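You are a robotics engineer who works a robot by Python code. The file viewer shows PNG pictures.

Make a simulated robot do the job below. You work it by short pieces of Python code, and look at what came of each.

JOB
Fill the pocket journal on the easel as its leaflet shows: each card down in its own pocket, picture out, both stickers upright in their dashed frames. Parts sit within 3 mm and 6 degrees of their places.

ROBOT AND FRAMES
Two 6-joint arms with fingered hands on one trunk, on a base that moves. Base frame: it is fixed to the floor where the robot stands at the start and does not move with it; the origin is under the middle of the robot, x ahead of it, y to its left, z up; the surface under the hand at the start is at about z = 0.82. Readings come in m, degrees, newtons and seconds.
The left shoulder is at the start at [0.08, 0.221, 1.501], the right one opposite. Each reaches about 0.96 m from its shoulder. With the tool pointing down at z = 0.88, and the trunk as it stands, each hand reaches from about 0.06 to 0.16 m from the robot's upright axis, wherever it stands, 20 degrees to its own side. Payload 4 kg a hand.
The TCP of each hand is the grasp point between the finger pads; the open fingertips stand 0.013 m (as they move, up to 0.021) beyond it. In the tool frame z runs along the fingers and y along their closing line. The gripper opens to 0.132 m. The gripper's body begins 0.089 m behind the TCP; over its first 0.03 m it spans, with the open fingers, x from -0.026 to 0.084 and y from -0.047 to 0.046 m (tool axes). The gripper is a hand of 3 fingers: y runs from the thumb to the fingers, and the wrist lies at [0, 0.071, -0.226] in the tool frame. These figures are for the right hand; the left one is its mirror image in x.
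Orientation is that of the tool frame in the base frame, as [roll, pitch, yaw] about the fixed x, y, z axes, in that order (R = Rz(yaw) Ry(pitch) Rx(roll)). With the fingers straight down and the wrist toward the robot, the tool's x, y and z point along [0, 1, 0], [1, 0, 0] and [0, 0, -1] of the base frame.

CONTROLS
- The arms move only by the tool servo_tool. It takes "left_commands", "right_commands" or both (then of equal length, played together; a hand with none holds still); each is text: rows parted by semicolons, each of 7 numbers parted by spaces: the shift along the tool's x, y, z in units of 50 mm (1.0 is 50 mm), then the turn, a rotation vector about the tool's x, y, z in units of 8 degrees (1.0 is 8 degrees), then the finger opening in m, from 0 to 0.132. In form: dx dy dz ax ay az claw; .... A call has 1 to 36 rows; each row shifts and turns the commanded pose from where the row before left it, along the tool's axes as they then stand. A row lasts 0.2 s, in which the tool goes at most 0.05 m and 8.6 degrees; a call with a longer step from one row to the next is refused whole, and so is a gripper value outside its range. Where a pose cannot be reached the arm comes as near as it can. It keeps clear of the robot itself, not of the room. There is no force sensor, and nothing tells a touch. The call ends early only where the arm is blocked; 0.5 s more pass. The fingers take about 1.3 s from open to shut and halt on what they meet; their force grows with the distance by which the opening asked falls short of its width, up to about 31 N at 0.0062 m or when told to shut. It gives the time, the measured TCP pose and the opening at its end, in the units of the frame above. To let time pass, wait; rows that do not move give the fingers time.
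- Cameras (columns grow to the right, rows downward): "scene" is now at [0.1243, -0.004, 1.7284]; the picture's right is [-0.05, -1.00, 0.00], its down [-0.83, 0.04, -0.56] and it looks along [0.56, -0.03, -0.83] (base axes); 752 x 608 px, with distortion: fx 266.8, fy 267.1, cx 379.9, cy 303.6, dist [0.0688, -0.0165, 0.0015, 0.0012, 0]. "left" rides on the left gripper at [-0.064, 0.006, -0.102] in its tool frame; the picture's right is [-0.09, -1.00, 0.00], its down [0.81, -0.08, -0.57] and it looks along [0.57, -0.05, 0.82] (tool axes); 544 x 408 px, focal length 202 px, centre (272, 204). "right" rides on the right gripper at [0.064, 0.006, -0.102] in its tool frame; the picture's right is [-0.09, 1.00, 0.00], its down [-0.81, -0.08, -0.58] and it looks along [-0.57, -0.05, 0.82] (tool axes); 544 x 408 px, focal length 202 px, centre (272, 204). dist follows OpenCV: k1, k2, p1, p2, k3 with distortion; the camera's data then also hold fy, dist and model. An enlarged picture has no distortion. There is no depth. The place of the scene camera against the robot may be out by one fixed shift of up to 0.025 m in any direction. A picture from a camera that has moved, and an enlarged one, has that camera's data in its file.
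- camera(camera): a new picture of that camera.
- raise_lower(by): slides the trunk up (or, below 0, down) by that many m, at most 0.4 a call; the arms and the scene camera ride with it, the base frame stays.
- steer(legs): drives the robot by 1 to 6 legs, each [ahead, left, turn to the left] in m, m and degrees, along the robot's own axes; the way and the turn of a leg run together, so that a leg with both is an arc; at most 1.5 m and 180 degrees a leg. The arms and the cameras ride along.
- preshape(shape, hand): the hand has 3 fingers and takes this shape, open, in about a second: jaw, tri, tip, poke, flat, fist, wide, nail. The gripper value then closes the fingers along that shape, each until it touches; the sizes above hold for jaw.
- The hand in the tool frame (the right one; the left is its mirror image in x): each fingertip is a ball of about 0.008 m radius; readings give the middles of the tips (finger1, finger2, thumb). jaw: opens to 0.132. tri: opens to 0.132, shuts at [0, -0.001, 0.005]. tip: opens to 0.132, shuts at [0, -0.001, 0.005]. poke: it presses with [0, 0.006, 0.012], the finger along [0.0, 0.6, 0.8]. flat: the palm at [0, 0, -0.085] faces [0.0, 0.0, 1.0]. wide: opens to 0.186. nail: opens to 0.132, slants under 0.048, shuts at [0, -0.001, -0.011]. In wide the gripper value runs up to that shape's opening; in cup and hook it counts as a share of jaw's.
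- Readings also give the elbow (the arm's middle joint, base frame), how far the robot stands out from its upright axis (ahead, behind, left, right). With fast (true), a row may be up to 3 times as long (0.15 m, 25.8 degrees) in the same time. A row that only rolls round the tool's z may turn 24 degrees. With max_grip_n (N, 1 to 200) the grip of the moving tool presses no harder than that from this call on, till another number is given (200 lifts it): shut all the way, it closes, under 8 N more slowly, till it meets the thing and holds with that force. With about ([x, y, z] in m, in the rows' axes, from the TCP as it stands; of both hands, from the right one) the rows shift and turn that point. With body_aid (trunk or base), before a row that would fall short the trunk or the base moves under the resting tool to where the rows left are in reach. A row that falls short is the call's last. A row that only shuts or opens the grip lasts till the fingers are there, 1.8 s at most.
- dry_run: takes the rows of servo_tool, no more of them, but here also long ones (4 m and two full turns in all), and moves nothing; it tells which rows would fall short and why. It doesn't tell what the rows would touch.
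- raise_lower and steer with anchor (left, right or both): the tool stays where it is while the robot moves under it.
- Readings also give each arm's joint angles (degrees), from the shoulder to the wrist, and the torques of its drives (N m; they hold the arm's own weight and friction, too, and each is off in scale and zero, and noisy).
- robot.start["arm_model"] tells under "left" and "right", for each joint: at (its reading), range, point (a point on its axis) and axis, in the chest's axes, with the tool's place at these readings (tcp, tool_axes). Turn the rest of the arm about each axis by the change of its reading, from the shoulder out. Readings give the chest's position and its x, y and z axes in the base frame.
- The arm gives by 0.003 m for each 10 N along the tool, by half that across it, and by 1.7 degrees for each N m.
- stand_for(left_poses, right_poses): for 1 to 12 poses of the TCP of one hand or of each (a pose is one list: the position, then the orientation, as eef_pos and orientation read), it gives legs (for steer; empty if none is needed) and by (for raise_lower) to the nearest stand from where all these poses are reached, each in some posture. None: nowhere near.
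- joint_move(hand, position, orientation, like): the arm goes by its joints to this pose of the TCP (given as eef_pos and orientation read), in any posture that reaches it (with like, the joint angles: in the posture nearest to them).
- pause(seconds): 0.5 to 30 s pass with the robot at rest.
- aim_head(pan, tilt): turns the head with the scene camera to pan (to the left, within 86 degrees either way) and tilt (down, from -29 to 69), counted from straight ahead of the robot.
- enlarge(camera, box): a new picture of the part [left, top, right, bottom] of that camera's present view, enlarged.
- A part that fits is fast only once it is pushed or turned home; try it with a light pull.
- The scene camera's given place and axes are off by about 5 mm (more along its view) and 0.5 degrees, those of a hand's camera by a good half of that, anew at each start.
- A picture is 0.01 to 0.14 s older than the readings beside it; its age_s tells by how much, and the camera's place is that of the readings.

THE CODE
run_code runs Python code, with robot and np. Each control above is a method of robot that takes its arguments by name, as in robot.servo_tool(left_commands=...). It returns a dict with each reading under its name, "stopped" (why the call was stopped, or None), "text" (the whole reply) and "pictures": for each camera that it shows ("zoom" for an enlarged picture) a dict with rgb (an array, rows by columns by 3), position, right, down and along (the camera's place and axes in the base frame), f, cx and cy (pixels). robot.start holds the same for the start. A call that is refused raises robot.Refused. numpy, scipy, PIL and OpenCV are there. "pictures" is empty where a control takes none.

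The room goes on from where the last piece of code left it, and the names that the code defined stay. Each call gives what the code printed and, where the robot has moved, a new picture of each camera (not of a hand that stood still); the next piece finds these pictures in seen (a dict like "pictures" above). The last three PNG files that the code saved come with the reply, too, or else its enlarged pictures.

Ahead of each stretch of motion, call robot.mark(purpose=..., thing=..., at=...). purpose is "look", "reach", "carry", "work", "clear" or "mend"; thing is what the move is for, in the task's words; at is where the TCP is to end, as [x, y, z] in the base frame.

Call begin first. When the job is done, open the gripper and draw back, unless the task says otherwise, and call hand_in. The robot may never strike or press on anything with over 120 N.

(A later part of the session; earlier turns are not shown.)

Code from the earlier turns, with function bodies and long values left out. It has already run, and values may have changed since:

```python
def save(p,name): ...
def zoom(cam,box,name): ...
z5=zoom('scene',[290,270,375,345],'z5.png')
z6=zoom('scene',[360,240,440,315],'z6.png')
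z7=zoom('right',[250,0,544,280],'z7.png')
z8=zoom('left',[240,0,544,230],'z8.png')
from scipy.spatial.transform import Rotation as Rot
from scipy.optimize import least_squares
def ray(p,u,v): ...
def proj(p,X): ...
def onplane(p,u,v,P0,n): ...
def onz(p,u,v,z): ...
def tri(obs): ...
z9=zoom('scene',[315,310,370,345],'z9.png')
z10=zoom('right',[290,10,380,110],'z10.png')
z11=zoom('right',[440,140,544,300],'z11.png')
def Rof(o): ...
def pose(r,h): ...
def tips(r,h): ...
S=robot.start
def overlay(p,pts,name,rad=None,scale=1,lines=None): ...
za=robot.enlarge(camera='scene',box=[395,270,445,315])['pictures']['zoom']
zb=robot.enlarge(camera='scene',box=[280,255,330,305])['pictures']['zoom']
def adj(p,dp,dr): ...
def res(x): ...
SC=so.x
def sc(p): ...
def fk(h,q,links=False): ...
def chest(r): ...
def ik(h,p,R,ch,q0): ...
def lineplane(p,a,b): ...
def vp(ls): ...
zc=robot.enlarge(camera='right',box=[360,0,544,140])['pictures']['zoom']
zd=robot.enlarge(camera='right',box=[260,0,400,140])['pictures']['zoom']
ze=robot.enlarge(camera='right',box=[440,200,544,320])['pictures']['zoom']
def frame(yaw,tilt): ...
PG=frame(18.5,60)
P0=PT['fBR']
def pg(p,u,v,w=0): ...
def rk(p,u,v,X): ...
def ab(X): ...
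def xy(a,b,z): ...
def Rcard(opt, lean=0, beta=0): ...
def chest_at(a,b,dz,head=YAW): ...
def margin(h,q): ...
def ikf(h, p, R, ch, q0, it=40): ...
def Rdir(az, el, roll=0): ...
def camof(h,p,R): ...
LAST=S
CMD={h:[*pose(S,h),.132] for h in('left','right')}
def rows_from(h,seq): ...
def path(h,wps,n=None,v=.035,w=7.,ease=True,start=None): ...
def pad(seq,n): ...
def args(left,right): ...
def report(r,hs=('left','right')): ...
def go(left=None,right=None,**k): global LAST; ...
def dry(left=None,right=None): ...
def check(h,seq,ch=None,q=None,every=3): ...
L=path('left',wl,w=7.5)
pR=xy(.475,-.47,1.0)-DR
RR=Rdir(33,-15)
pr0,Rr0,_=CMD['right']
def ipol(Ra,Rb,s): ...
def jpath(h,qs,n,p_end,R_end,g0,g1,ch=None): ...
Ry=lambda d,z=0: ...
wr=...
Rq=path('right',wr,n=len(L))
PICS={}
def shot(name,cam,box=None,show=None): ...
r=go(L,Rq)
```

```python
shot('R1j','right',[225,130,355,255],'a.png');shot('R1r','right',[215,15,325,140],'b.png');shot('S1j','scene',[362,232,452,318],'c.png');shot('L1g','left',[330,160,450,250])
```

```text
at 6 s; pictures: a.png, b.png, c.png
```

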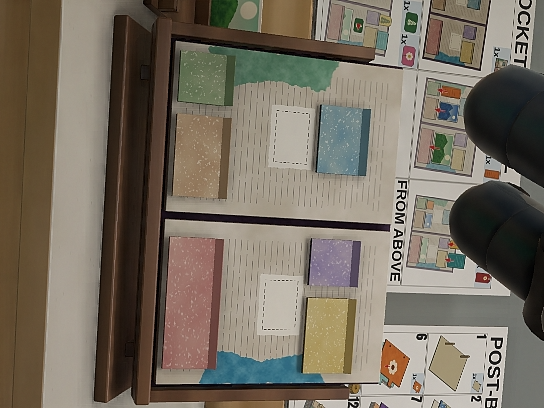

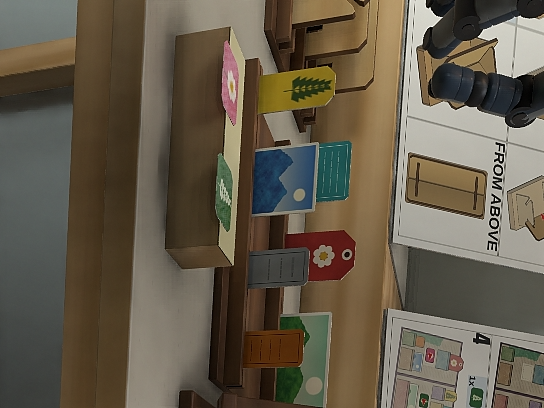

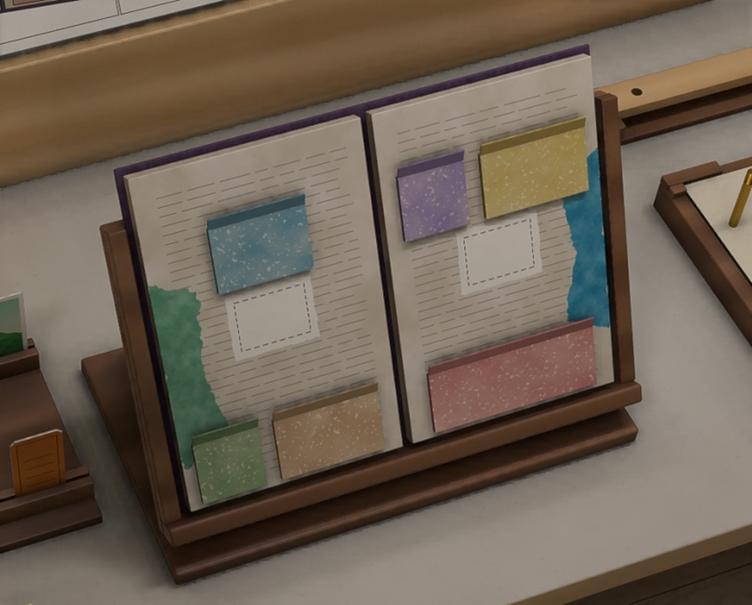

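```python
def sync(r=None):
    global LAST
    if r is not None: LAST=r
    for h in('left','right'):
        p,R=pose(LAST,h);CMD[h]=[p,R,CMD[h][2]]
r=robot.steer(legs=[[.215,-.02,0]]);sync(r);print(r['text'])
for h in('left','right'):print(ab(CMD[h][0]))
```

```text
clock: 9.0
left_eef_pos: [0.7851, 0.1042, 1.0038]
left_orientation: [-180.0, 0.2, -71.8]
left_grip_width: 0.0303
left_shape: jaw
left_fingertips: [[-0.0117, 0.0235, 0.0047], [0.0123, 0.0228, 0.0052], [0.0003, -0.0231, 0.0043]]
left_joint angles: [-15.8, 10.0, 0.0, 101.8, -21.8, -77.9, -147.9]
left_joint torques: [0.57, 15.58, 0.22, 10.25, -0.47, 0.75, 0.05]
left_elbow: [0.3978, 0.1724, 1.1383]
right_eef_pos: [0.5984, -0.295, 1.0006]
right_orientation: [105.0, 0.0, 141.3]
right_grip_width: 0.0912
right_shape: jaw
right_fingertips: [[0.012, 0.0521, 0.006], [-0.0124, 0.0527, 0.0045], [-0.0004, -0.0544, 0.0044]]
right_joint angles: [50.3, -16.9, 0.0, 112.8, 35.0, -101.3, -96.2]
right_joint torques: [-1.12, 3.97, -0.69, 7.52, 0.72, -0.46, 0.2]
right_elbow: [0.2506, -0.1844, 1.1319]
trunk travel left (down, up): [-0.753, 0.087]
robot x, y, heading: [0.2171, -0.0188, -0.2]
stands out: [0.631, 0.29, 0.309, 0.496]
chest position: [0.2199, -0.0201, 1.5008]
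chest axes: [[1.0, -0.0014, -0.0008], [0.0014, 1.0, 0.0003], [0.0008, -0.0003, 1.0]]
head pan, tilt: [-2.7, 55.6]
[ 0.7776 -0.1503  1.0038]
[ 0.4739 -0.4696  1.0006]
at 9 s; pictures: scene, right, left
```

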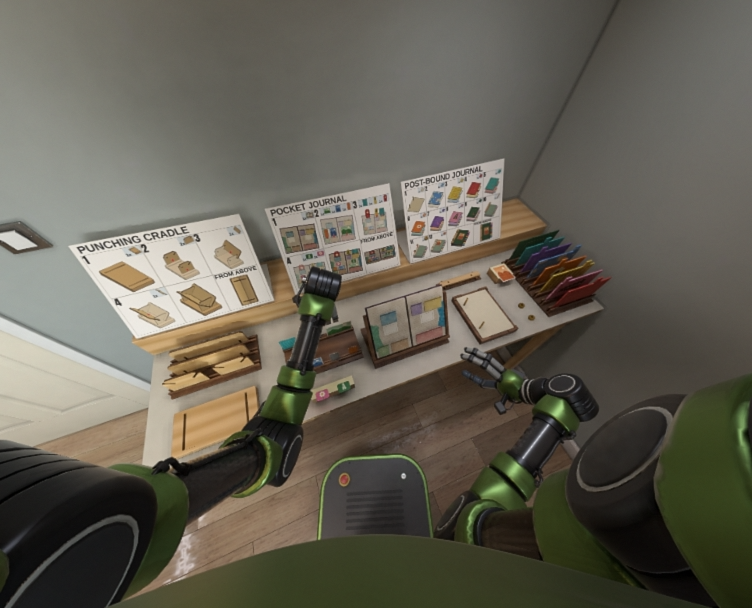

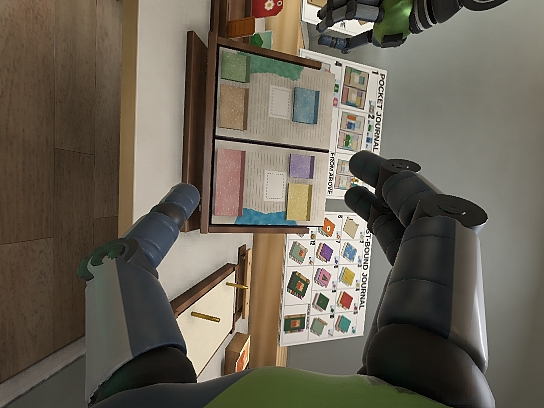

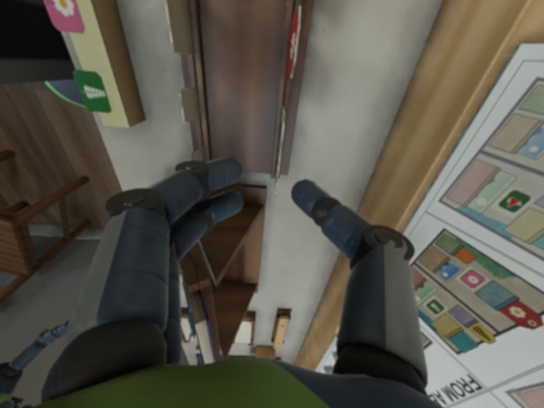

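```python
PICS['L2']=dict(seen['left'],cam='left',st=LAST);PICS['R2']=dict(seen['right'],cam='right',st=LAST)
shot('R2a','right',[205,40,345,145],'a.png');shot('R2b','right',[200,135,340,240],'b.png');shot('L2g','left',[220,85,340,200],'c.png')
```

```text
at 9 s; pictures: a.png, b.png, c.png
```

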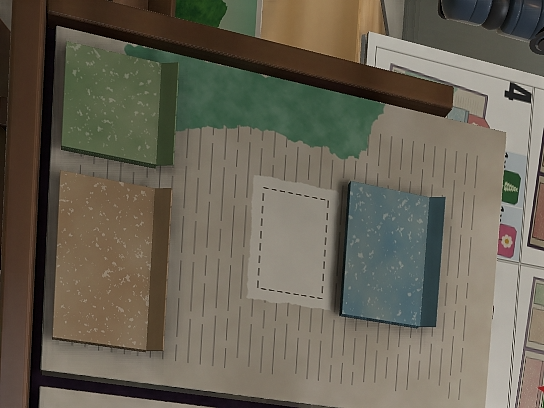

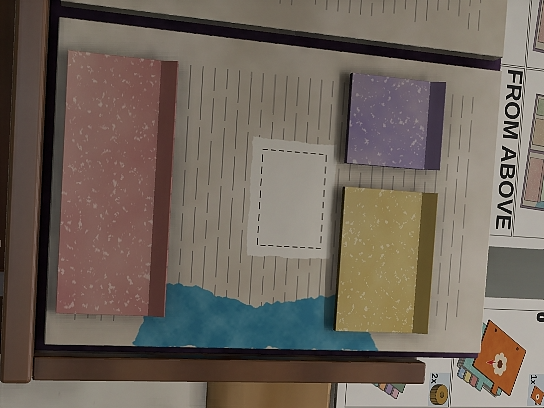

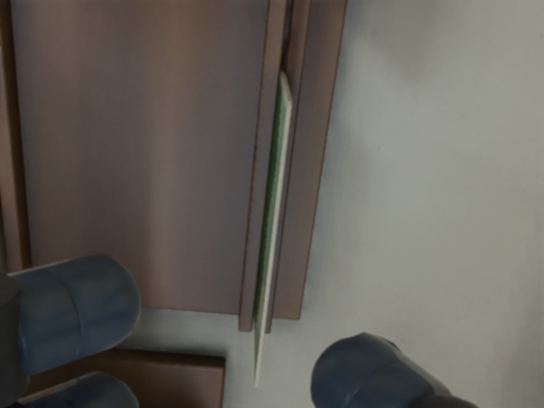

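```python
shot('R2r','right',[205,0,365,60],'a.png');shot('L2s','left',[35,0,215,135],'b.png');shot('L2r','left',[240,0,350,90],'c.png')
```

```text
at 9 s; pictures: a.png, b.png, c.png
```

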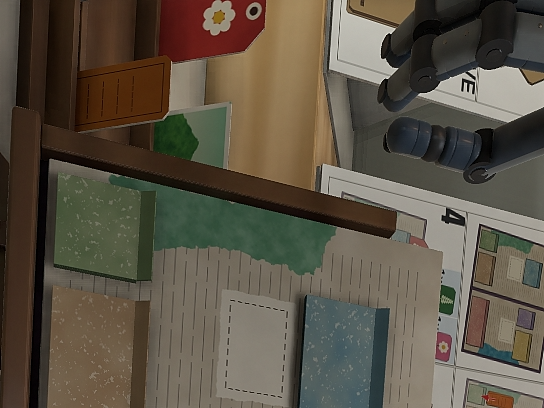

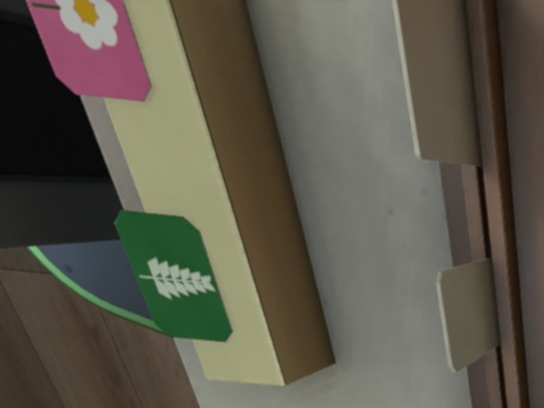

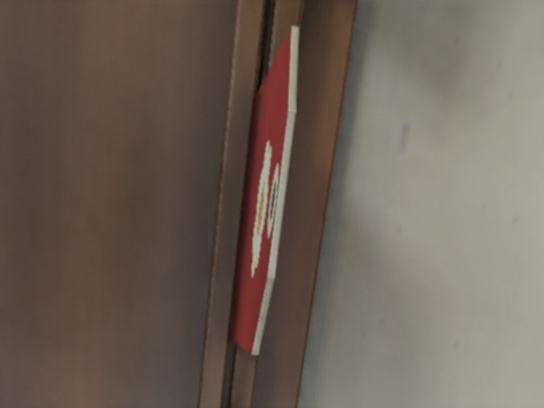

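```python
for nm,p,cam in[('z5',z5,'scene'),('z6',z6,'scene'),('z9',z9,'scene'),('za',za,'scene'),('zb',zb,'scene'),('z7',z7,'right'),('z10',z10,'right'),('z11',z11,'right'),('zc',zc,'right'),('zd',zd,'right'),('ze',ze,'right'),('z8',z8,'left')]:
    PICS[nm]=dict(p,cam=cam,st=S)
OBS={
'hole':dict(L0b=(145,113),L1f=(508,377),L1b=(353,331),L2r=(274,200),R1r=(347,255),R2r=(253,11),z5=(278,95)),
'flower':dict(L0b=(177,107),L1f=(466,354),L1b=(315,310),L2r=(261,208),R1r=(323,256),R2r=(219,17),z5=(287,124)),
'gcTL':dict(z8=(54,48),L2g=(290,100),R1r=(332,313),R2r=(232,103),z5=(390,79)),
'gcTR':dict(L2g=(257,387),z5=(570,31)),
'bcTL':dict(L1f=(296,242),L1b=(159,208),R1r=(319,143),z5=(250,291),L0c=(224,250)),
'bcTR':dict(L1f=(243,377),L1b=(111,331),R1r=(316,213),z5=(364,257),L2s=(420,158),L0c=(241,40)),
'pflower':dict(L1s=(266,138),z9=(243,363),L2s=(85,10),R1r=(231,80)),
'blkBL':dict(L1s=(350,36),z9=(93,331),L1f=(64,180)),'blkFL':dict(L1s=(262,28),z9=(122,421),R1r=(229,26)),
'blkBR':dict(L1s=(295,381),z9=(589,176),L2s=(284,385),R1r=(234,266)),'blkFR':dict(L1s=(231,377),z9=(625,263),L2s=(209,379),R1r=(218,245)),
'blkFRb':dict(R1r=(165,246),z9=(630,331)),'blkBRb':dict(R1r=(180,268),L2s=(334,364)),
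'fLBL':dict(R2a=(264,187),R1j=(279,111),S1j=(241,349),z6=(279,341)),'fLBR':dict(R2a=(258,289),R1j=(275,163),S1j=(311,332),z6=(360,318),zc=(89,162),z10=(489,187)),
'fLTL':dict(R2a=(328,196),R1j=(311,113),S1j=(233,296),z6=(269,285)),'fLTR':dict(R2a=(323,298),R1j=(308,166),S1j=(304,280),z6=(350,262),zc=(247,119)),
'fRBL':dict(R2b=(263,149),R1j=(264,280),S1j=(468,284)),'fRBR':dict(R2b=(257,246),R1j=(262,330),S1j=(536,266)),'fRTL':dict(R2b=(326,154),R1j=(298,281),S1j=(463,235)),'fRTR':dict(R2b=(321,247),R1j=(295,330),S1j=(531,217)),
'grBL':dict(R2a=(66,43),R1j=(181,51),S1j=(203,504)),'grBR':dict(R2a=(62,146),R1j=(178,101),S1j=(267,488),zd=(157,85)),'grLL':dict(R2a=(178,63),R1j=(235,56),S1j=(192,434)),'grLR':dict(R2a=(173,164),R1j=(232,105),S1j=(257,418)),
'brBL':dict(R2a=(61,173),R1j=(177,113),S1j=(281,481),zd=(167,123)),'brBR':dict(R2a=(52,338),R1j=(173,196),S1j=(384,450),zd=(229,333)),'brLL':dict(R2a=(171,188),R1j=(231,117),S1j=(273,410),zd=(261,69)),'brLR':dict(R2a=(163,350),R1j=(227,199),S1j=(377,382),zd=(315,333)),
'blBL':dict(R2a=(350,182),R1j=(320,105),S1j=(218,295)),'blBR':dict(R2a=(342,314),R1j=(316,173),S1j=(313,268),zc=(291,153)),'blLL':dict(R2a=(445,197),R1j=(370,109),S1j=(207,217)),'blLR':dict(R2a=(437,326),R1j=(366,176),S1j=(304,193)),
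'pkBL':dict(R2b=(68,52),R1j=(170,237),S1j=(434,431)),'pkBR':dict(R2b=(57,313),R1j=(163,368),S1j=(596,386)),'pkLL':dict(R2b=(179,61),R1j=(223,238),S1j=(427,365),z7=(261,211)),'pkLR':dict(R2b=(165,317),R1j=(216,369),S1j=(593,316)),
'puBL':dict(R2b=(352,73),R1j=(311,239),S1j=(404,241),z11=(303,35)),'puBR':dict(R2b=(347,163),R1j=(308,285),S1j=(469,225)),'puLL':dict(R2b=(446,81),R1j=(361,241),S1j=(396,166)),'puLR':dict(R2b=(440,170),R1j=(359,287),S1j=(463,150),ze=(514,99)),
'puTR':dict(R2b=(425,168),ze=(465,73)),
'yeBL':dict(R2b=(343,187),R1j=(307,298),S1j=(486,218)),'yeBR':dict(R2b=(336,331),R1j=(303,373),S1j=(588,191)),'yeLL':dict(R2b=(437,192),R1j=(356,299),S1j=(478,144),ze=(496,141)),'yeLR':dict(R2b=(428,334),R1j=(352,374),S1j=(585,117),ze=(416,332)),
'yeTL':dict(R2b=(421,192),ze=(449,112)),'yeTR':dict(R2b=(412,333),ze=(381,303)),
}
CAL={'left':np.zeros(6),'right':np.zeros(6),'scene':SC.copy()}
def cal(p,C=None,extra=None):
    C=C or CAL;x=C[p['cam']]
    if p['cam']=='scene': q=adj(p,x[:3],x[3:])
    else:
        R=pose(p['st'],p['cam'])[1];q=adj(p,R@x[:3],R@x[3:])
    if extra is not None:q=adj(q,extra[:3],extra[3:])
    return q
def skey(p): return (p['cam'],p['st']['clock'])
def bundle(OBS,extra_res=None):
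    names=list(OBS);used=sorted({n for o in OBS.values() for n in o});keys=sorted({skey(PICS[n]) for n in used})
    X0=np.array([tri([(cal(PICS[n]),*uv) for n,uv in OBS[k].items()])[0] for k in names])
    nk=len(keys);byp={n:([i for i,k in enumerate(names) if n in OBS[k]],np.array([OBS[k][n] for k in names if n in OBS[k]],float)) for n in used}
    def unpack(x):
        C=dict(left=x[:6],right=x[6:12],scene=x[12:18]);E=dict(zip(keys,x[18:18+6*nk].reshape(-1,6)));X=x[18+6*nk:].reshape(-1,3);return C,E,X
    def f(x):
        C,E,X=unpack(x);r=[]
        for n in used:
            i,uv=byp[n];r.append(((proj(cal(PICS[n],C,E[skey(PICS[n])]),X[i])-uv)/1.2).ravel())
        for h in('left','right'): r+=[C[h][:3]/.0025,C[h][3:]/np.radians(.3)]
        r+=[C['scene'][:3]/.015,C['scene'][3:]/np.radians(.5)]
        for e in E.values(): r+=[e[:3]/.0005,e[3:]/np.radians(.1)]
        if extra_res: r.append(extra_res(C,E,dict(zip(names,X))))
        return np.concatenate(r)
    x0=np.r_[CAL['left'],CAL['right'],CAL['scene'],np.zeros(6*nk),X0.ravel()]
    s=least_squares(f,x0,loss='soft_l1',f_scale=2,x_scale=.001);C,E,X=unpack(s.x)
    for n in used:
        i,uv=byp[n];e=proj(cal(PICS[n],C,E[skey(PICS[n])]),X[i])-uv
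        bad=[(names[j],e[k].round(1).tolist()) for k,j in enumerate(i) if np.abs(e[k]).max()>3]
        if bad:print(n,bad)
    return C,E,dict(zip(names,X)),s
C,E,X,s=bundle(OBS)
for k in C:print(k,C[k][:3]*1000,np.degrees(C[k][3:]))
for k in E:print(k,(E[k][:3]*1000).round(1),np.degrees(E[k][3:]).round(2))
for k in X:print(k,(ab(X[k])*1000).round(1),(PG.T@(X[k]-X['fLBR'])*1000).round(1))
```

```text
R1r [('pflower', [0.1, 6.4])]
S1j [('fLTL', [-1.1, 5.7]), ('grBR', [0.2, -4.3])]
z7 [('pkLL', [3.7, 2.8])]
left [-1.7534 -2.9515 -3.0251] [-0.2682 -0.107   0.405 ]
right [ 0.6642  0.0725 -0.6176] [-0.0414 -0.1293  0.0714]
scene [-19.2333  -2.1998  -4.5526] [-0.6987  0.0116  0.0603]
('left', 0.0) [-0.1 -0.1 -0.1] [-0.    0.02  0.04]
('left', 6.3) [-0.1 -0.2 -0.1] [-0.03  0.01  0.01]
('left', 9.0) [0.  0.2 0.2] [ 0.04  0.04 -0.1 ]
('right', 0.0) [0.1 0.  0.1] [-0.02 -0.01  0.01]
('right', 6.3) [-0.   0.3 -0.2] [-0.03 -0.01  0.08]
('right', 9.0) [ 0.1 -0.3  0. ] [ 0.03  0.03 -0.08]
('scene', 0.0) [-0.1  0.   0.2] [ 0.02 -0.03 -0.02]
('scene', 6.3) [ 0.  -0.1 -0.2] [-0.04  0.03  0.02]
hole [792.3 -71.2 904.2] [-274.6   31.7 -119.3]
flower [791.8 -71.  881.6] [-274.7   12.  -130.1]
gcTL [ 791.  -124.5  894. ] [-221.3   22.3 -123.2]
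gcTR [ 790.  -217.9  894.1] [-127.9   21.9 -122.3]
bcTL [691.8 -30.4 895.9] [-315.4  -25.7  -36.3]
bcTR [691.9 -84.  895.6] [-261.8  -25.9  -36.6]
pflower [586.3 -56.1 859.9] [-289.6 -109.6   37. ]
blkBL [610.9 -21.5 858.3] [-324.3  -98.7   14.9]
blkFL [581.7 -21.7 858.6] [-324.  -113.1   40.4]
blkBR [ 609.7 -160.9  859. ] [-184.9  -98.7   16.3]
blkFR [ 580.5 -161.2  858.4] [-184.5 -113.8   41.3]
blkFRb [ 579.8 -160.5  821.1] [-185.3 -146.5   23.2]
blkBRb [ 608.4 -161.8  819. ] [-184.  -134.    -2.6]
fLBL [ 673.7 -305.4  936.6] [-40.3   0.5  -0.3]
fLBR [ 673.2 -345.8  936.3] [0. 0. 0.]
fLTL [ 687.5 -304.9  961.1] [-40.9  28.6  -0.1]
fLTR [ 687.  -345.9  961.2] [ 0.2 28.4  0.4]
fRBL [ 673.3 -440.1  935.7] [94.3 -0.5 -0.4]
fRBR [ 671.3 -480.7  936.4] [134.9  -0.9   1.6]
fRTL [ 687.7 -440.1  960. ] [94.4 27.8 -0.8]
fRTR [ 686.  -480.2  960.8] [134.4  27.6   1.1]
grBL [ 631.3 -268.7  868.2] [-77.1 -80.    2.2]
grBR [ 630.8 -306.4  868.3] [-39.4 -80.1   2.7]
grLL [ 650.4 -268.5  906. ] [-77.3 -37.6   4.6]
grLR [ 649.5 -306.2  906. ] [-39.6 -38.1   5.3]
brBL [ 630.7 -315.5  868.3] [-30.2 -80.1   2.7]
brBR [ 630.4 -377.5  868. ] [ 31.8 -80.6   2.9]
brLL [ 649.9 -315.7  905.9] [-30.  -37.9   4.9]
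brLR [ 649.1 -377.4  906.1] [ 31.6 -38.2   5.8]
blBL [ 689.3 -297.9  968.3] [-47.9  35.8   2. ]
blBR [ 688.8 -351.9  968.8] [ 6.1 35.9  2.7]
blLL [ 708.8 -297.8 1006.6] [-48.   78.7   4.3]
blLR [ 707.2 -351.8 1007. ] [ 6.  78.3  5.9]
pkBL [ 631.4 -409.   867.6] [ 63.2 -80.4   1.8]
pkBR [ 626.9 -509.9  869.8] [164.1 -80.8   6.8]
pkLL [ 649.7 -408.   905.7] [ 62.2 -38.3   5. ]
pkLR [ 648.8 -511.   906.1] [165.2 -38.4   6. ]
puBL [ 688.5 -405.4  968.7] [59.6 35.7  2.9]
puBR [ 687.  -442.9  968.9] [97.2 35.2  4.3]
puLL [ 708.2 -404.7 1006.6] [58.9 78.4  4.8]
puLR [ 706.7 -442.9 1006.8] [97.2 77.8  6.2]
puTR [ 705.7 -442.6 1000.3] [96.9 71.7  3.8]
yeBL [ 688.6 -453.5  968. ] [107.8  35.2   2.5]
yeBR [ 686.4 -515.   969.3] [169.2  35.1   5. ]
yeLL [ 706.7 -453.  1006.6] [107.2  77.7   6.1]
yeLR [ 706.5 -515.4 1006.7] [169.6  77.6   6.3]
yeTL [ 706.3 -453.3  999.5] [107.5  71.2   2.9]
yeTR [ 705.7 -515.6  999.7] [169.8  71.2   3.5]
at 9 s; pictures: none, as the robot has not moved
```

```python
CAL.update(C)
def totool(p,u,v,x=0,c=True):
    q=cal(p) if c else p;P,R=pose(p['st'],p['cam']);return R.T@(onplane(q,u,v,P+R[:,0]*x,R[:,0])-P)*1000
for c in(False,True):
    print(totool(PICS['L2g'],310,378,0,c),totool(PICS['L2g'],141,303,-.012,c),totool(PICS['L2g'],138,408,.012,c))
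p=shot('L2t','left',[270,160,450,408]);q=shot('L2u','left',[150,140,350,260])
overlay(cal(q),tips(LAST,'left'),'b.png',.008,2);overlay(q,tips(LAST,'left'),'c.png',.008,2)
P,R=pose(LAST,'left')
lines=[[P+R@np.array([0,y,z]) for z in np.linspace(-.09,.02,5)] for y in np.arange(-.07,.001,.01)]+[[P+R@np.array([0,y,z]) for y in(-.07,0)] for z in np.arange(-.09,.021,.01)]
overlay(cal(p),[],'a.png',scale=2,lines=lines)
```

```text
[  0.     -12.1155   4.4201] [-12.      16.862    3.3619] [12.     17.7792  8.7893]
[ -0.     -14.6056   4.6326] [-12.      15.2496   4.5104] [12.     16.2385  8.8308]
at 9 s; pictures: b.png, c.png, a.png
```

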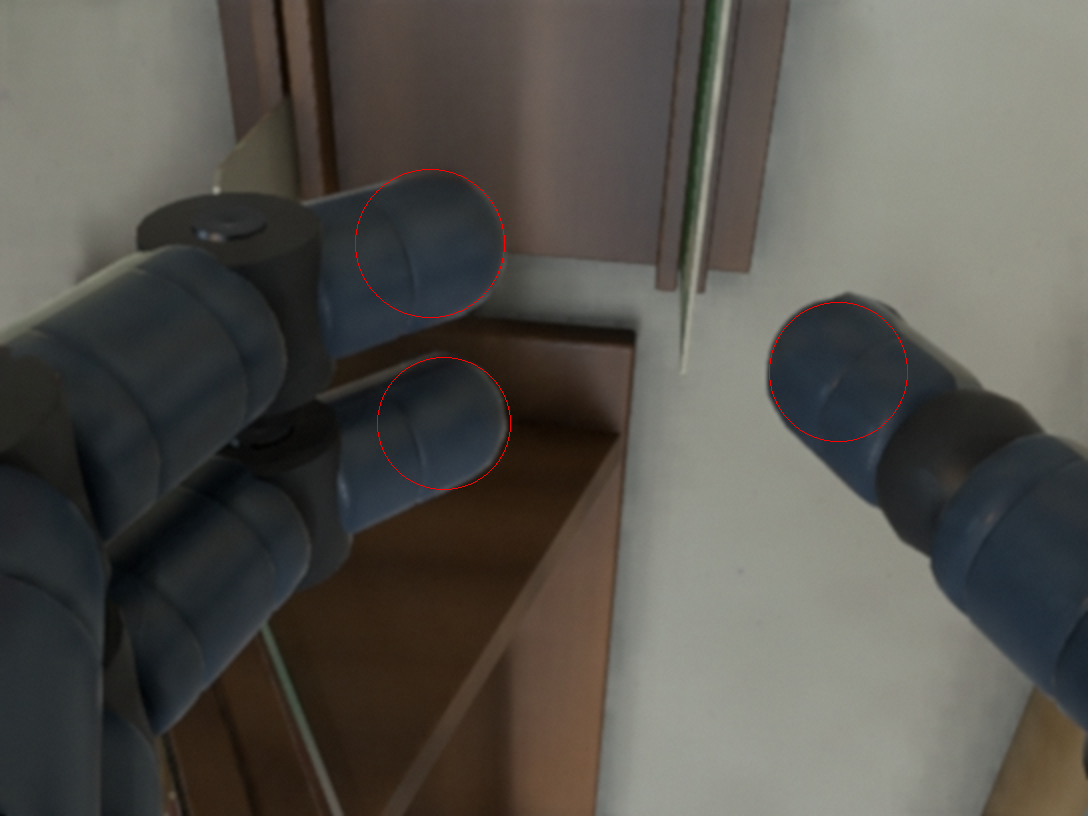

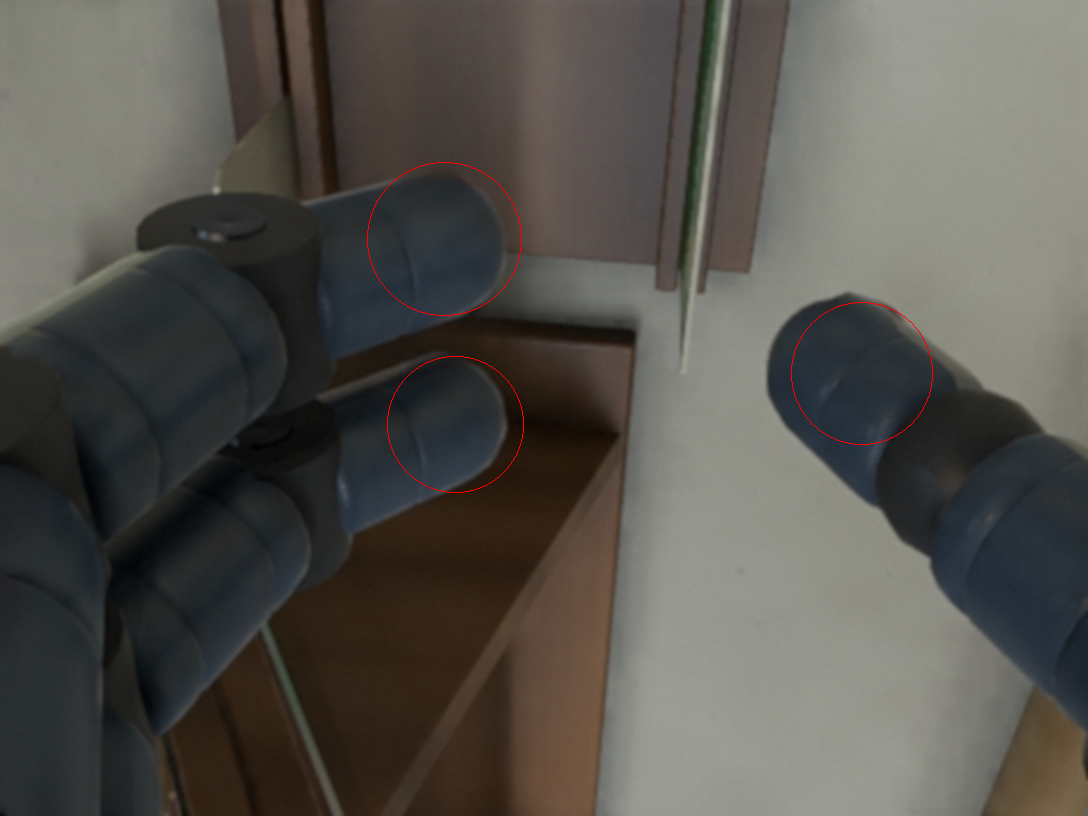

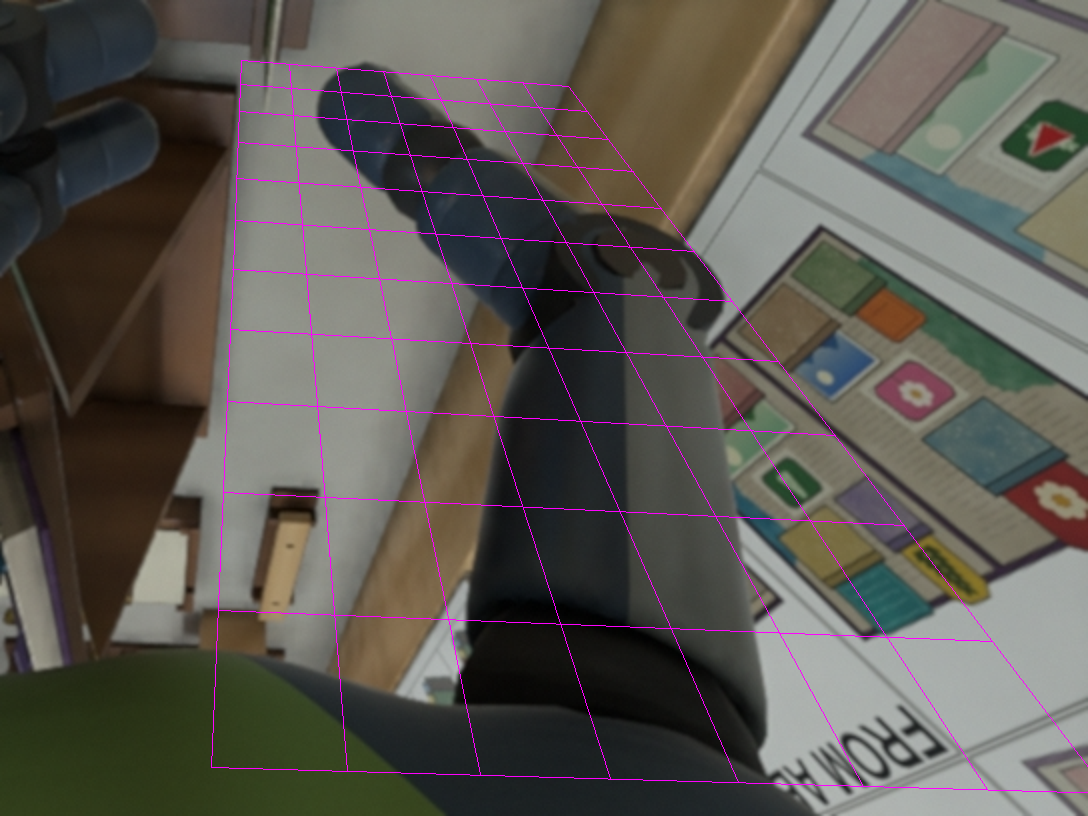

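```python
YAW=18.05
A_=np.array([np.cos(np.radians(YAW)),np.sin(np.radians(YAW)),0]);B_=np.array([-A_[1],A_[0],0])
PG=frame(YAW,60)
gc=(X['gcTL']+X['gcTR'])/2;print(ab(gc))
def mk(purpose,thing,at): robot.mark(purpose=purpose,thing=thing,at=[round(float(x),4) for x in at])
pg_=gc+[0,0,-.0023];Rg=Rcard(2)
mk('reach','green landscape card',pg_)
L=path('left',[(pg_+[0,0,.04],Rg,.024),(pg_,Rg,.02)],v=.025)
r=go(L)
p=shot('L3','left',[200,120,360,240]);overlay(cal(p),list(tips(LAST,'left')),'a.png',.008,2,lines=[[X['gcTL'],X['gcTR']]])
p=shot('R3','right',[225,0,315,68],'b.png')
```

```text
[ 0.7918 -0.165   0.894 ]
left abz [ 0.7933 -0.1666  0.8907] err mm [ 1.9 -1.1 -1. ] deg [0.19 0.06 0.15] grip 0.0196 q [-17.0, 11.9, 0.0, 80.5, -25.4, -60.5, -138.5]
stopped None t 10.9
at 11 s; pictures: scene, left, a.png, b.png
```

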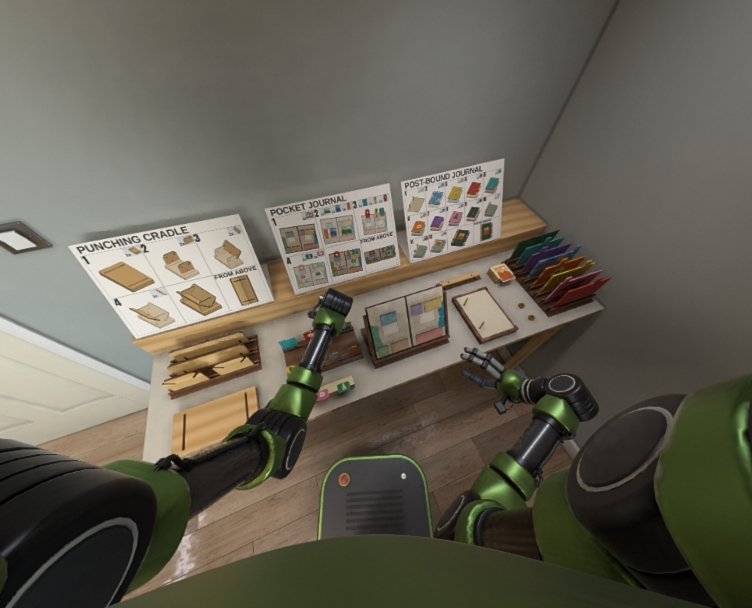

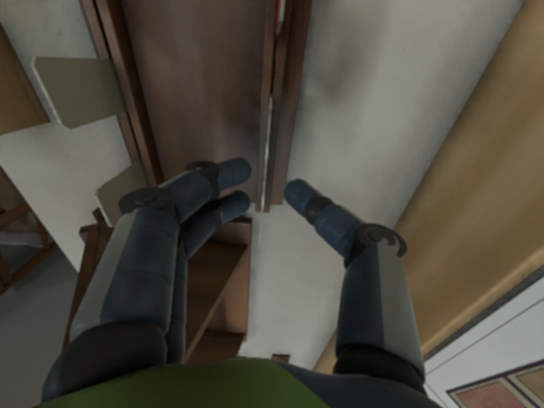

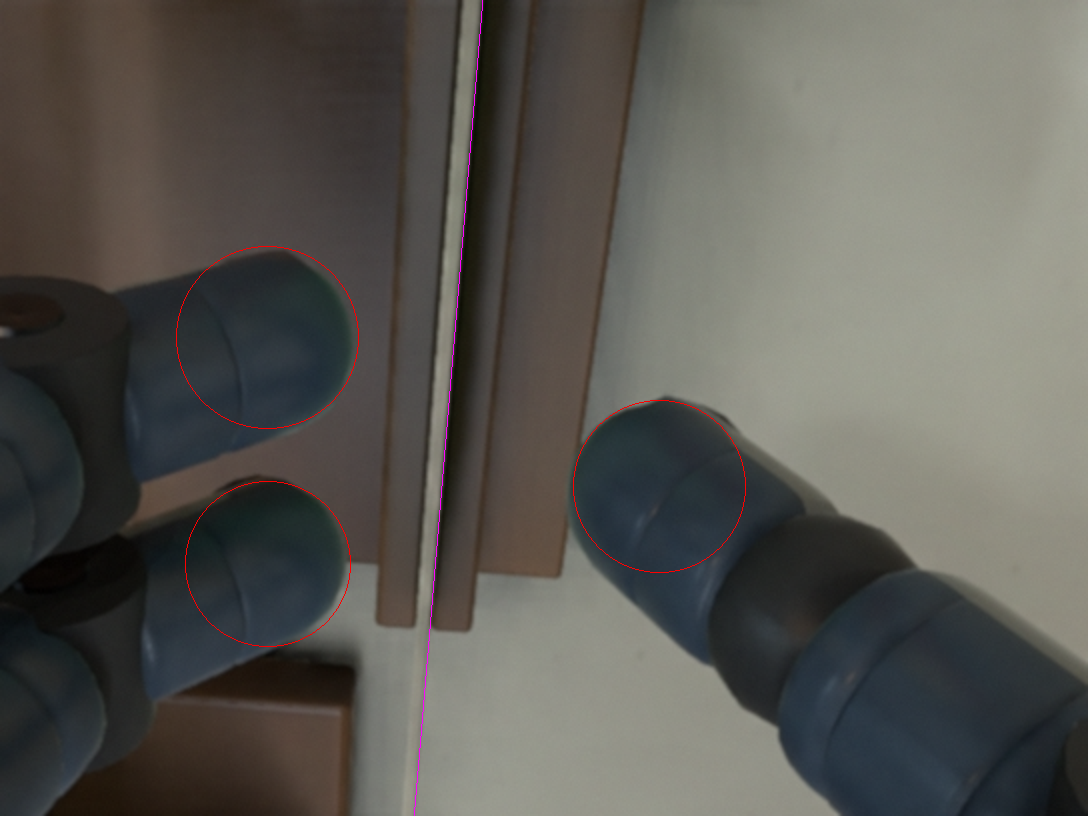

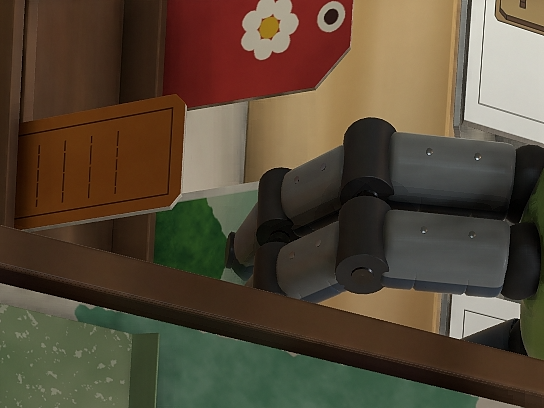

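```python
PK=['gr','br','pk','bl','pu','ye']
def pmodel(x):
    O=x[:3];F=frame(x[3],x[4]);wf,wl,hb,hl,vlo,vhi=x[5:11];fw,fh,uR=x[11:14];U=dict(zip(PK,x[14:26].reshape(6,2)));M={}
    for k in PK:
        vb=vlo if k in('gr','br','pk') else vhi
        for s,u in zip('LR',U[k]):
            M[k+'B'+s]=(u,vb,wf);M[k+'T'+s]=(u,vb+hb,wf);M[k+'L'+s]=(u,vb+hb+hl,wl)
    for k,u in(('fL',0),('fR',uR)):
        M[k+'BR']=(u,0,0);M[k+'BL']=(u-fw,0,0);M[k+'TR']=(u,fh,0);M[k+'TL']=(u-fw,fh,0)
    return O,F,U,{k:O+F@np.array(v)/1000 for k,v in M.items()}
for k,d in dict(grTL=dict(R2a=(162,63)),grTR=dict(R2a=(157,163)),brTL=dict(R2a=(155,188),zd=(248,76)),brTR=dict(R2a=(146,349),zd=(304,331)),blTL=dict(R2a=(429,196)),blTR=dict(R2a=(421,325)),pkTL=dict(R2b=(162,61)),pkTR=dict(R2b=(149,316)),puTL=dict(R2b=(430,81),z11=(517,58))).items(): OBS.setdefault(k,{}).update(d)
x0=np.r_[X['fLBR'],18.05,60,3,6,35.5,7,-80,35.5,40.5,28.3,134.6,-77.2,-39.5,-30.1,31.7,62.5,165,-48,6,59.3,97.2,107.5,169.5]
def fres(x):
    M=pmodel(x)[3];r=[]
    for k in M:
        for n,uv in OBS.get(k,{}).items():
            if PICS[n]['cam']=='scene':continue
            r+=list(proj(cal(PICS[n],CAL,E[skey(PICS[n])]),M[k])[0]-uv)
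    return np.array(r)
s=least_squares(fres,x0,loss='soft_l1',f_scale=1.5,x_scale=np.r_[[.001]*3,[1]*23]);PX=s.x;print(PX.round(4),np.abs(s.fun).mean())
O,PG,PU,PM=pmodel(PX)
def pl(k): return [[PM[k+n] for n in('BL','TL','LL','LR','TR','BR','BL')],[PM[k+'TL'],PM[k+'TR']]]
p=PICS['R2b'];overlay(cal(p,CAL,E[skey(p)]),[],'a.png',scale=2,lines=pl('pk')+pl('pu')+pl('ye')+[[PM['fR'+n] for n in('BL','TL','TR','BR','BL')]])
p=PICS['ze'];overlay(cal(p,CAL,E[skey(p)]),[],'b.png',scale=2,lines=pl('pu')+pl('ye'))
p=PICS['z10'];overlay(cal(p,CAL,E[skey(p)]),[],'c.png',scale=2,lines=pl('br')+pl('gr'))
```

```text
[  0.7482  -0.1143   0.9362  18.2629  60.0155   3.1217   5.7473  35.5979   6.3722 -79.9925  36.0464  40.55    28.0903 134.5065 -76.9124 -39.3581 -30.0784
  31.8046  62.9337 165.0809 -47.8408   5.917   59.1569  97.1012 107.1028 169.4744] 0.7523908741974378
at 11 s; pictures: a.png, b.png, c.png
```

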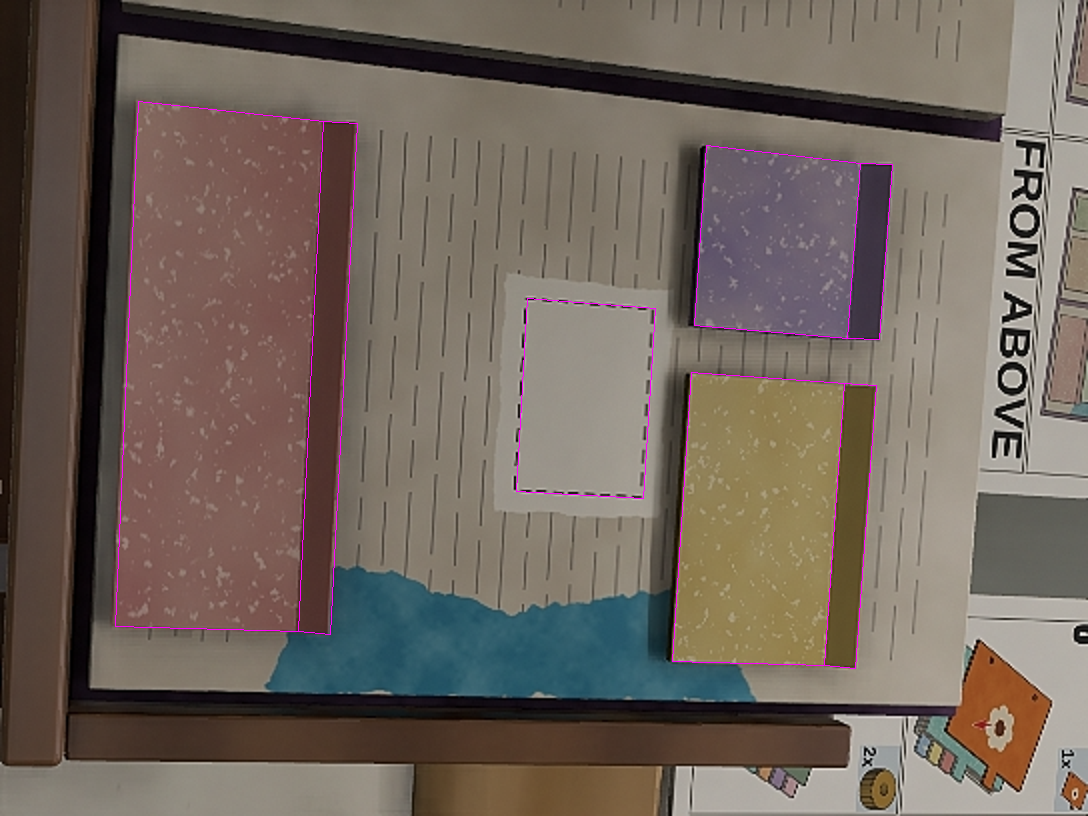

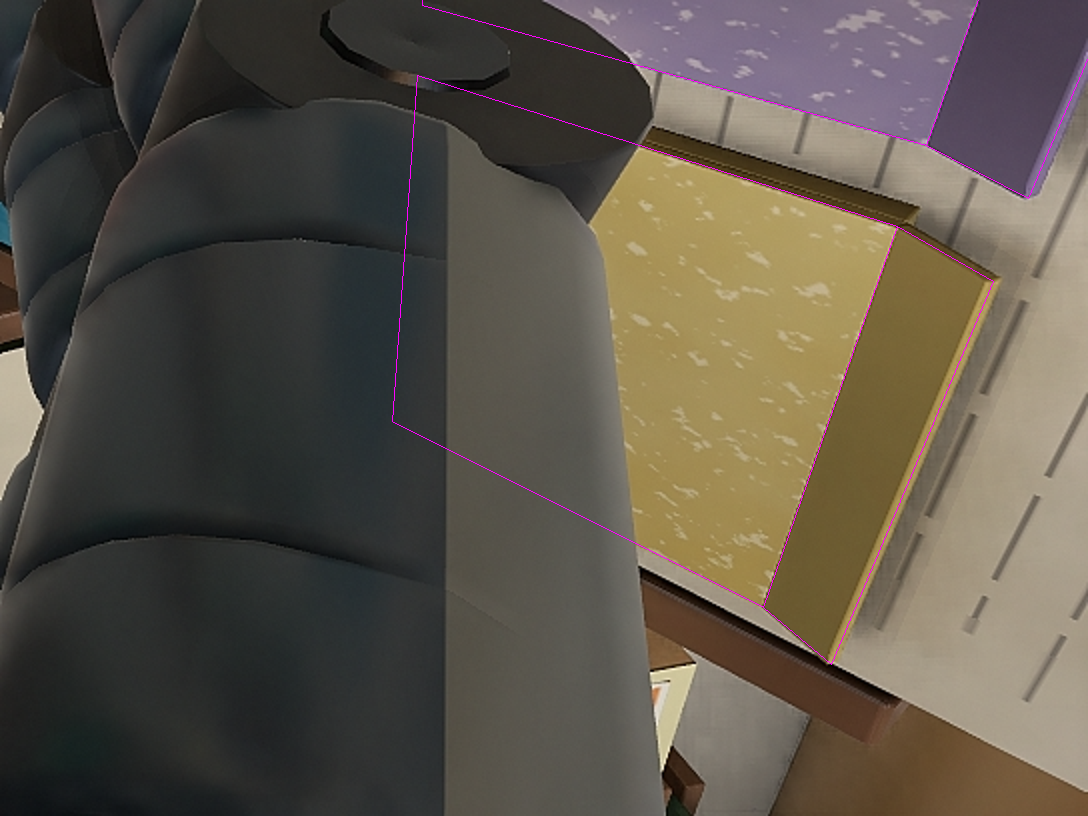

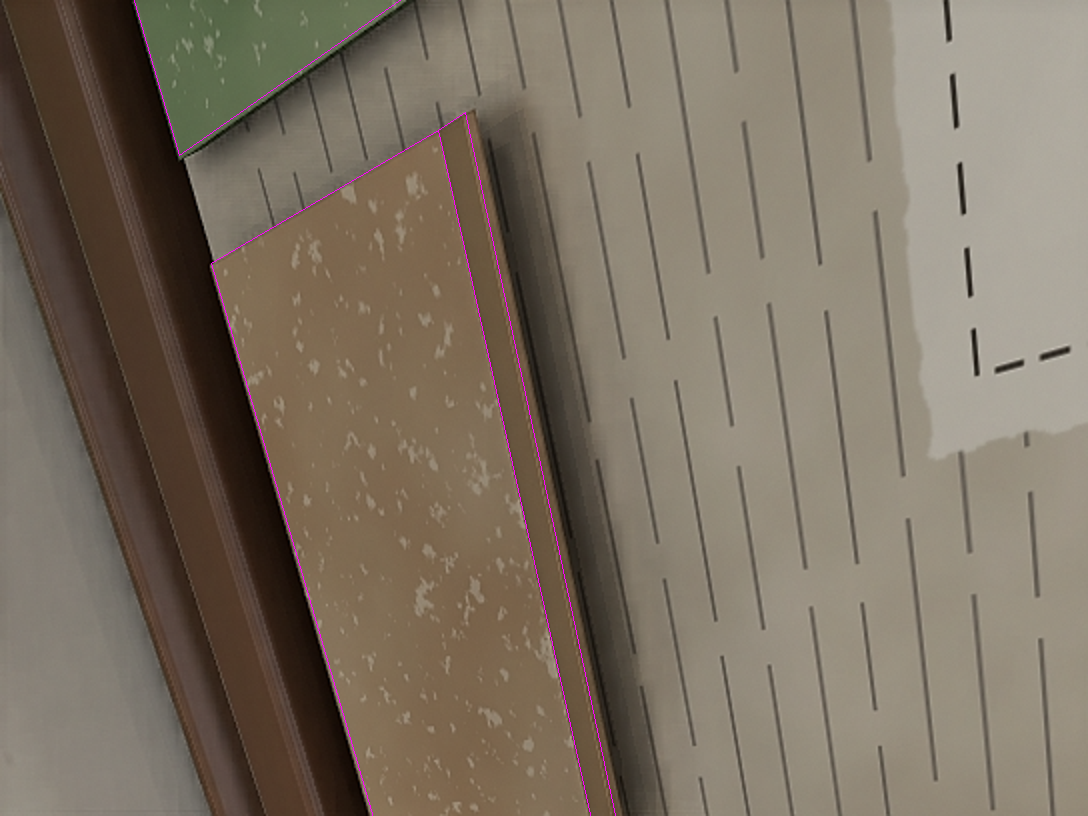

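```python
sync();p,R,g=CMD['left'];p1=p-A_*.0023
seq=[(p1,Rg,.01),(p1,Rg,0.)]
r=go(seq,max_grip_n=6)
print(r['left_fingertips']);GR=r
mk('carry','green landscape card',O+PG@np.array([.114,.01,.025]))
L=path('left',[(p1+[0,0,.03],Rg,0.),(p1+[0,0,.085]-A_*.012,Rg,0.)],v=.022)
r=go(L)
print(r['left_fingertips'])
shot('L4','left',[170,50,380,260],'a.png');shot('R4','right',[225,0,345,90],'b.png')
```

```text
left abz [ 0.7908 -0.1652  0.8893] err mm [-0.6  1.3 -1.4] deg [-0.16  0.16 -0.45] grip 0.0 q [-16.8, 11.4, 0.0, 81.0, -24.6, -60.2, -139.1]
stopped None t 12.4
[[-0.0112, 0.0066, 0.0049], [0.0122, 0.0059, 0.0052], [-0.0007, -0.0078, 0.0044]]
left abz [ 0.7791 -0.1647  0.9755] err mm [-0.5  1.8 -0.2] deg [-0.16  0.16 -0.45] grip 0.0 q [-17.7, 10.5, 0.0, 96.4, -22.6, -73.8, -144.5]
stopped None t 14.1
[[-0.0112, 0.0066, 0.0049], [0.0122, 0.0059, 0.0052], [-0.0007, -0.0078, 0.0044]]
at 14 s; pictures: scene, left, a.png, b.png
```

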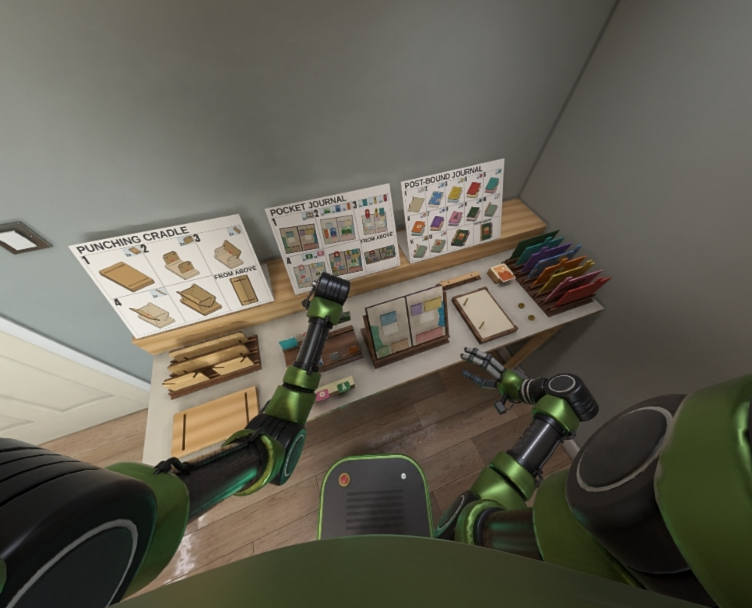

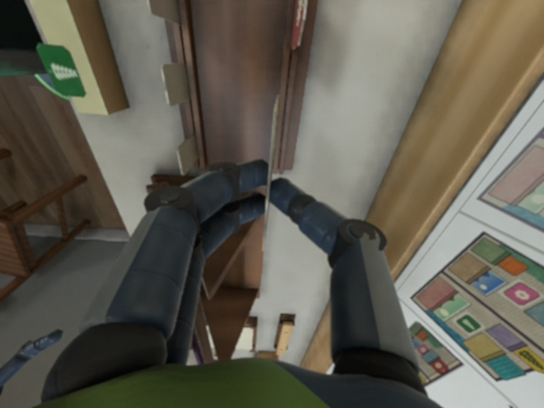

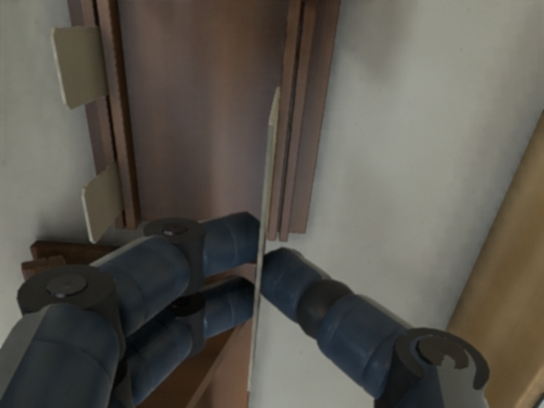

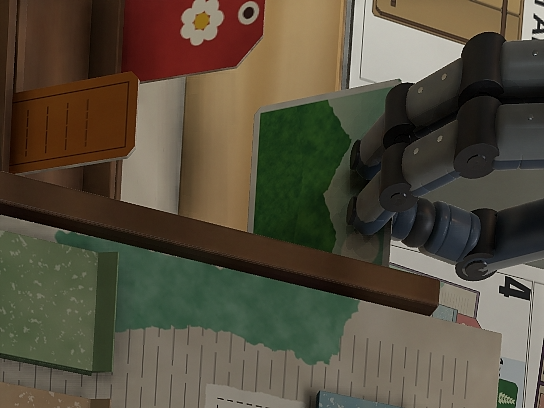

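```python
P,R=pose(LAST,'left')
for nm,a,b in(('BL',(278,88),(255,110)),('TL',(272.5,122),(400,80))):
    Y,e=tri([(cal(PICS['L4']),*a),(cal(PICS['R4']),*b)]);print(nm,(R.T@(Y-P)*1000).round(1),e)
print(totool(PICS['L4'],278,88,-.047),totool(PICS['L4'],272.5,122,-.047))
def pgp(u,v,w): return O+PG@np.array([u,v,w])/1000
def topg(Y): return PG.T@(np.array(Y)-O)*1000
def Rins(al):
    # tool for a card that makes al degrees with the page, thumb toward the page
    a=np.radians(al);z=-(PG[:,1]*np.cos(a)+PG[:,2]*np.sin(a));y=-PG[:,1]*np.sin(a)+PG[:,2]*np.cos(a)
    return np.stack([np.cross(y,z),y,z],1)
p=shot('L4t','left',[250,160,430,408])
lines=[[P+R@np.array([-.0,y,z]) for z in np.linspace(-.09,.02,5)] for y in np.arange(-.07,.001,.01)]+[[P+R@np.array([0,y,z]) for y in(-.07,0)] for z in np.arange(-.09,.021,.01)]
overlay(cal(p),[],'a.png',scale=2,lines=lines)
# knuckle of the thumb, seen by both cameras
Y,e=tri([(cal(PICS['L4']),440,348),(cal(PICS['R4']),476,268)]);print('knuckle',(R.T@(Y-P)*1000).round(1),e)
print(totool(PICS['L4'],440,348,-.0115),totool(PICS['L4'],488,372,-.0115),totool(PICS['L4'],393,352,-.0115))
```

```text
BL [-46.6  -1.2  61.7] [0.2, 0.2]
TL [-46.9   1.5  -3.4] [0.2, 0.2]
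[-47.      -1.2035  56.4795] [-47.       1.3698  -4.5305]
knuckle [ -0.  -47.1 -35.3] [5.9, 5.9]
[-11.5    -38.4614 -40.5698] [-11.5    -46.1896 -47.0794] [-11.5    -27.3788 -42.924 ]
at 14 s; pictures: a.png
```

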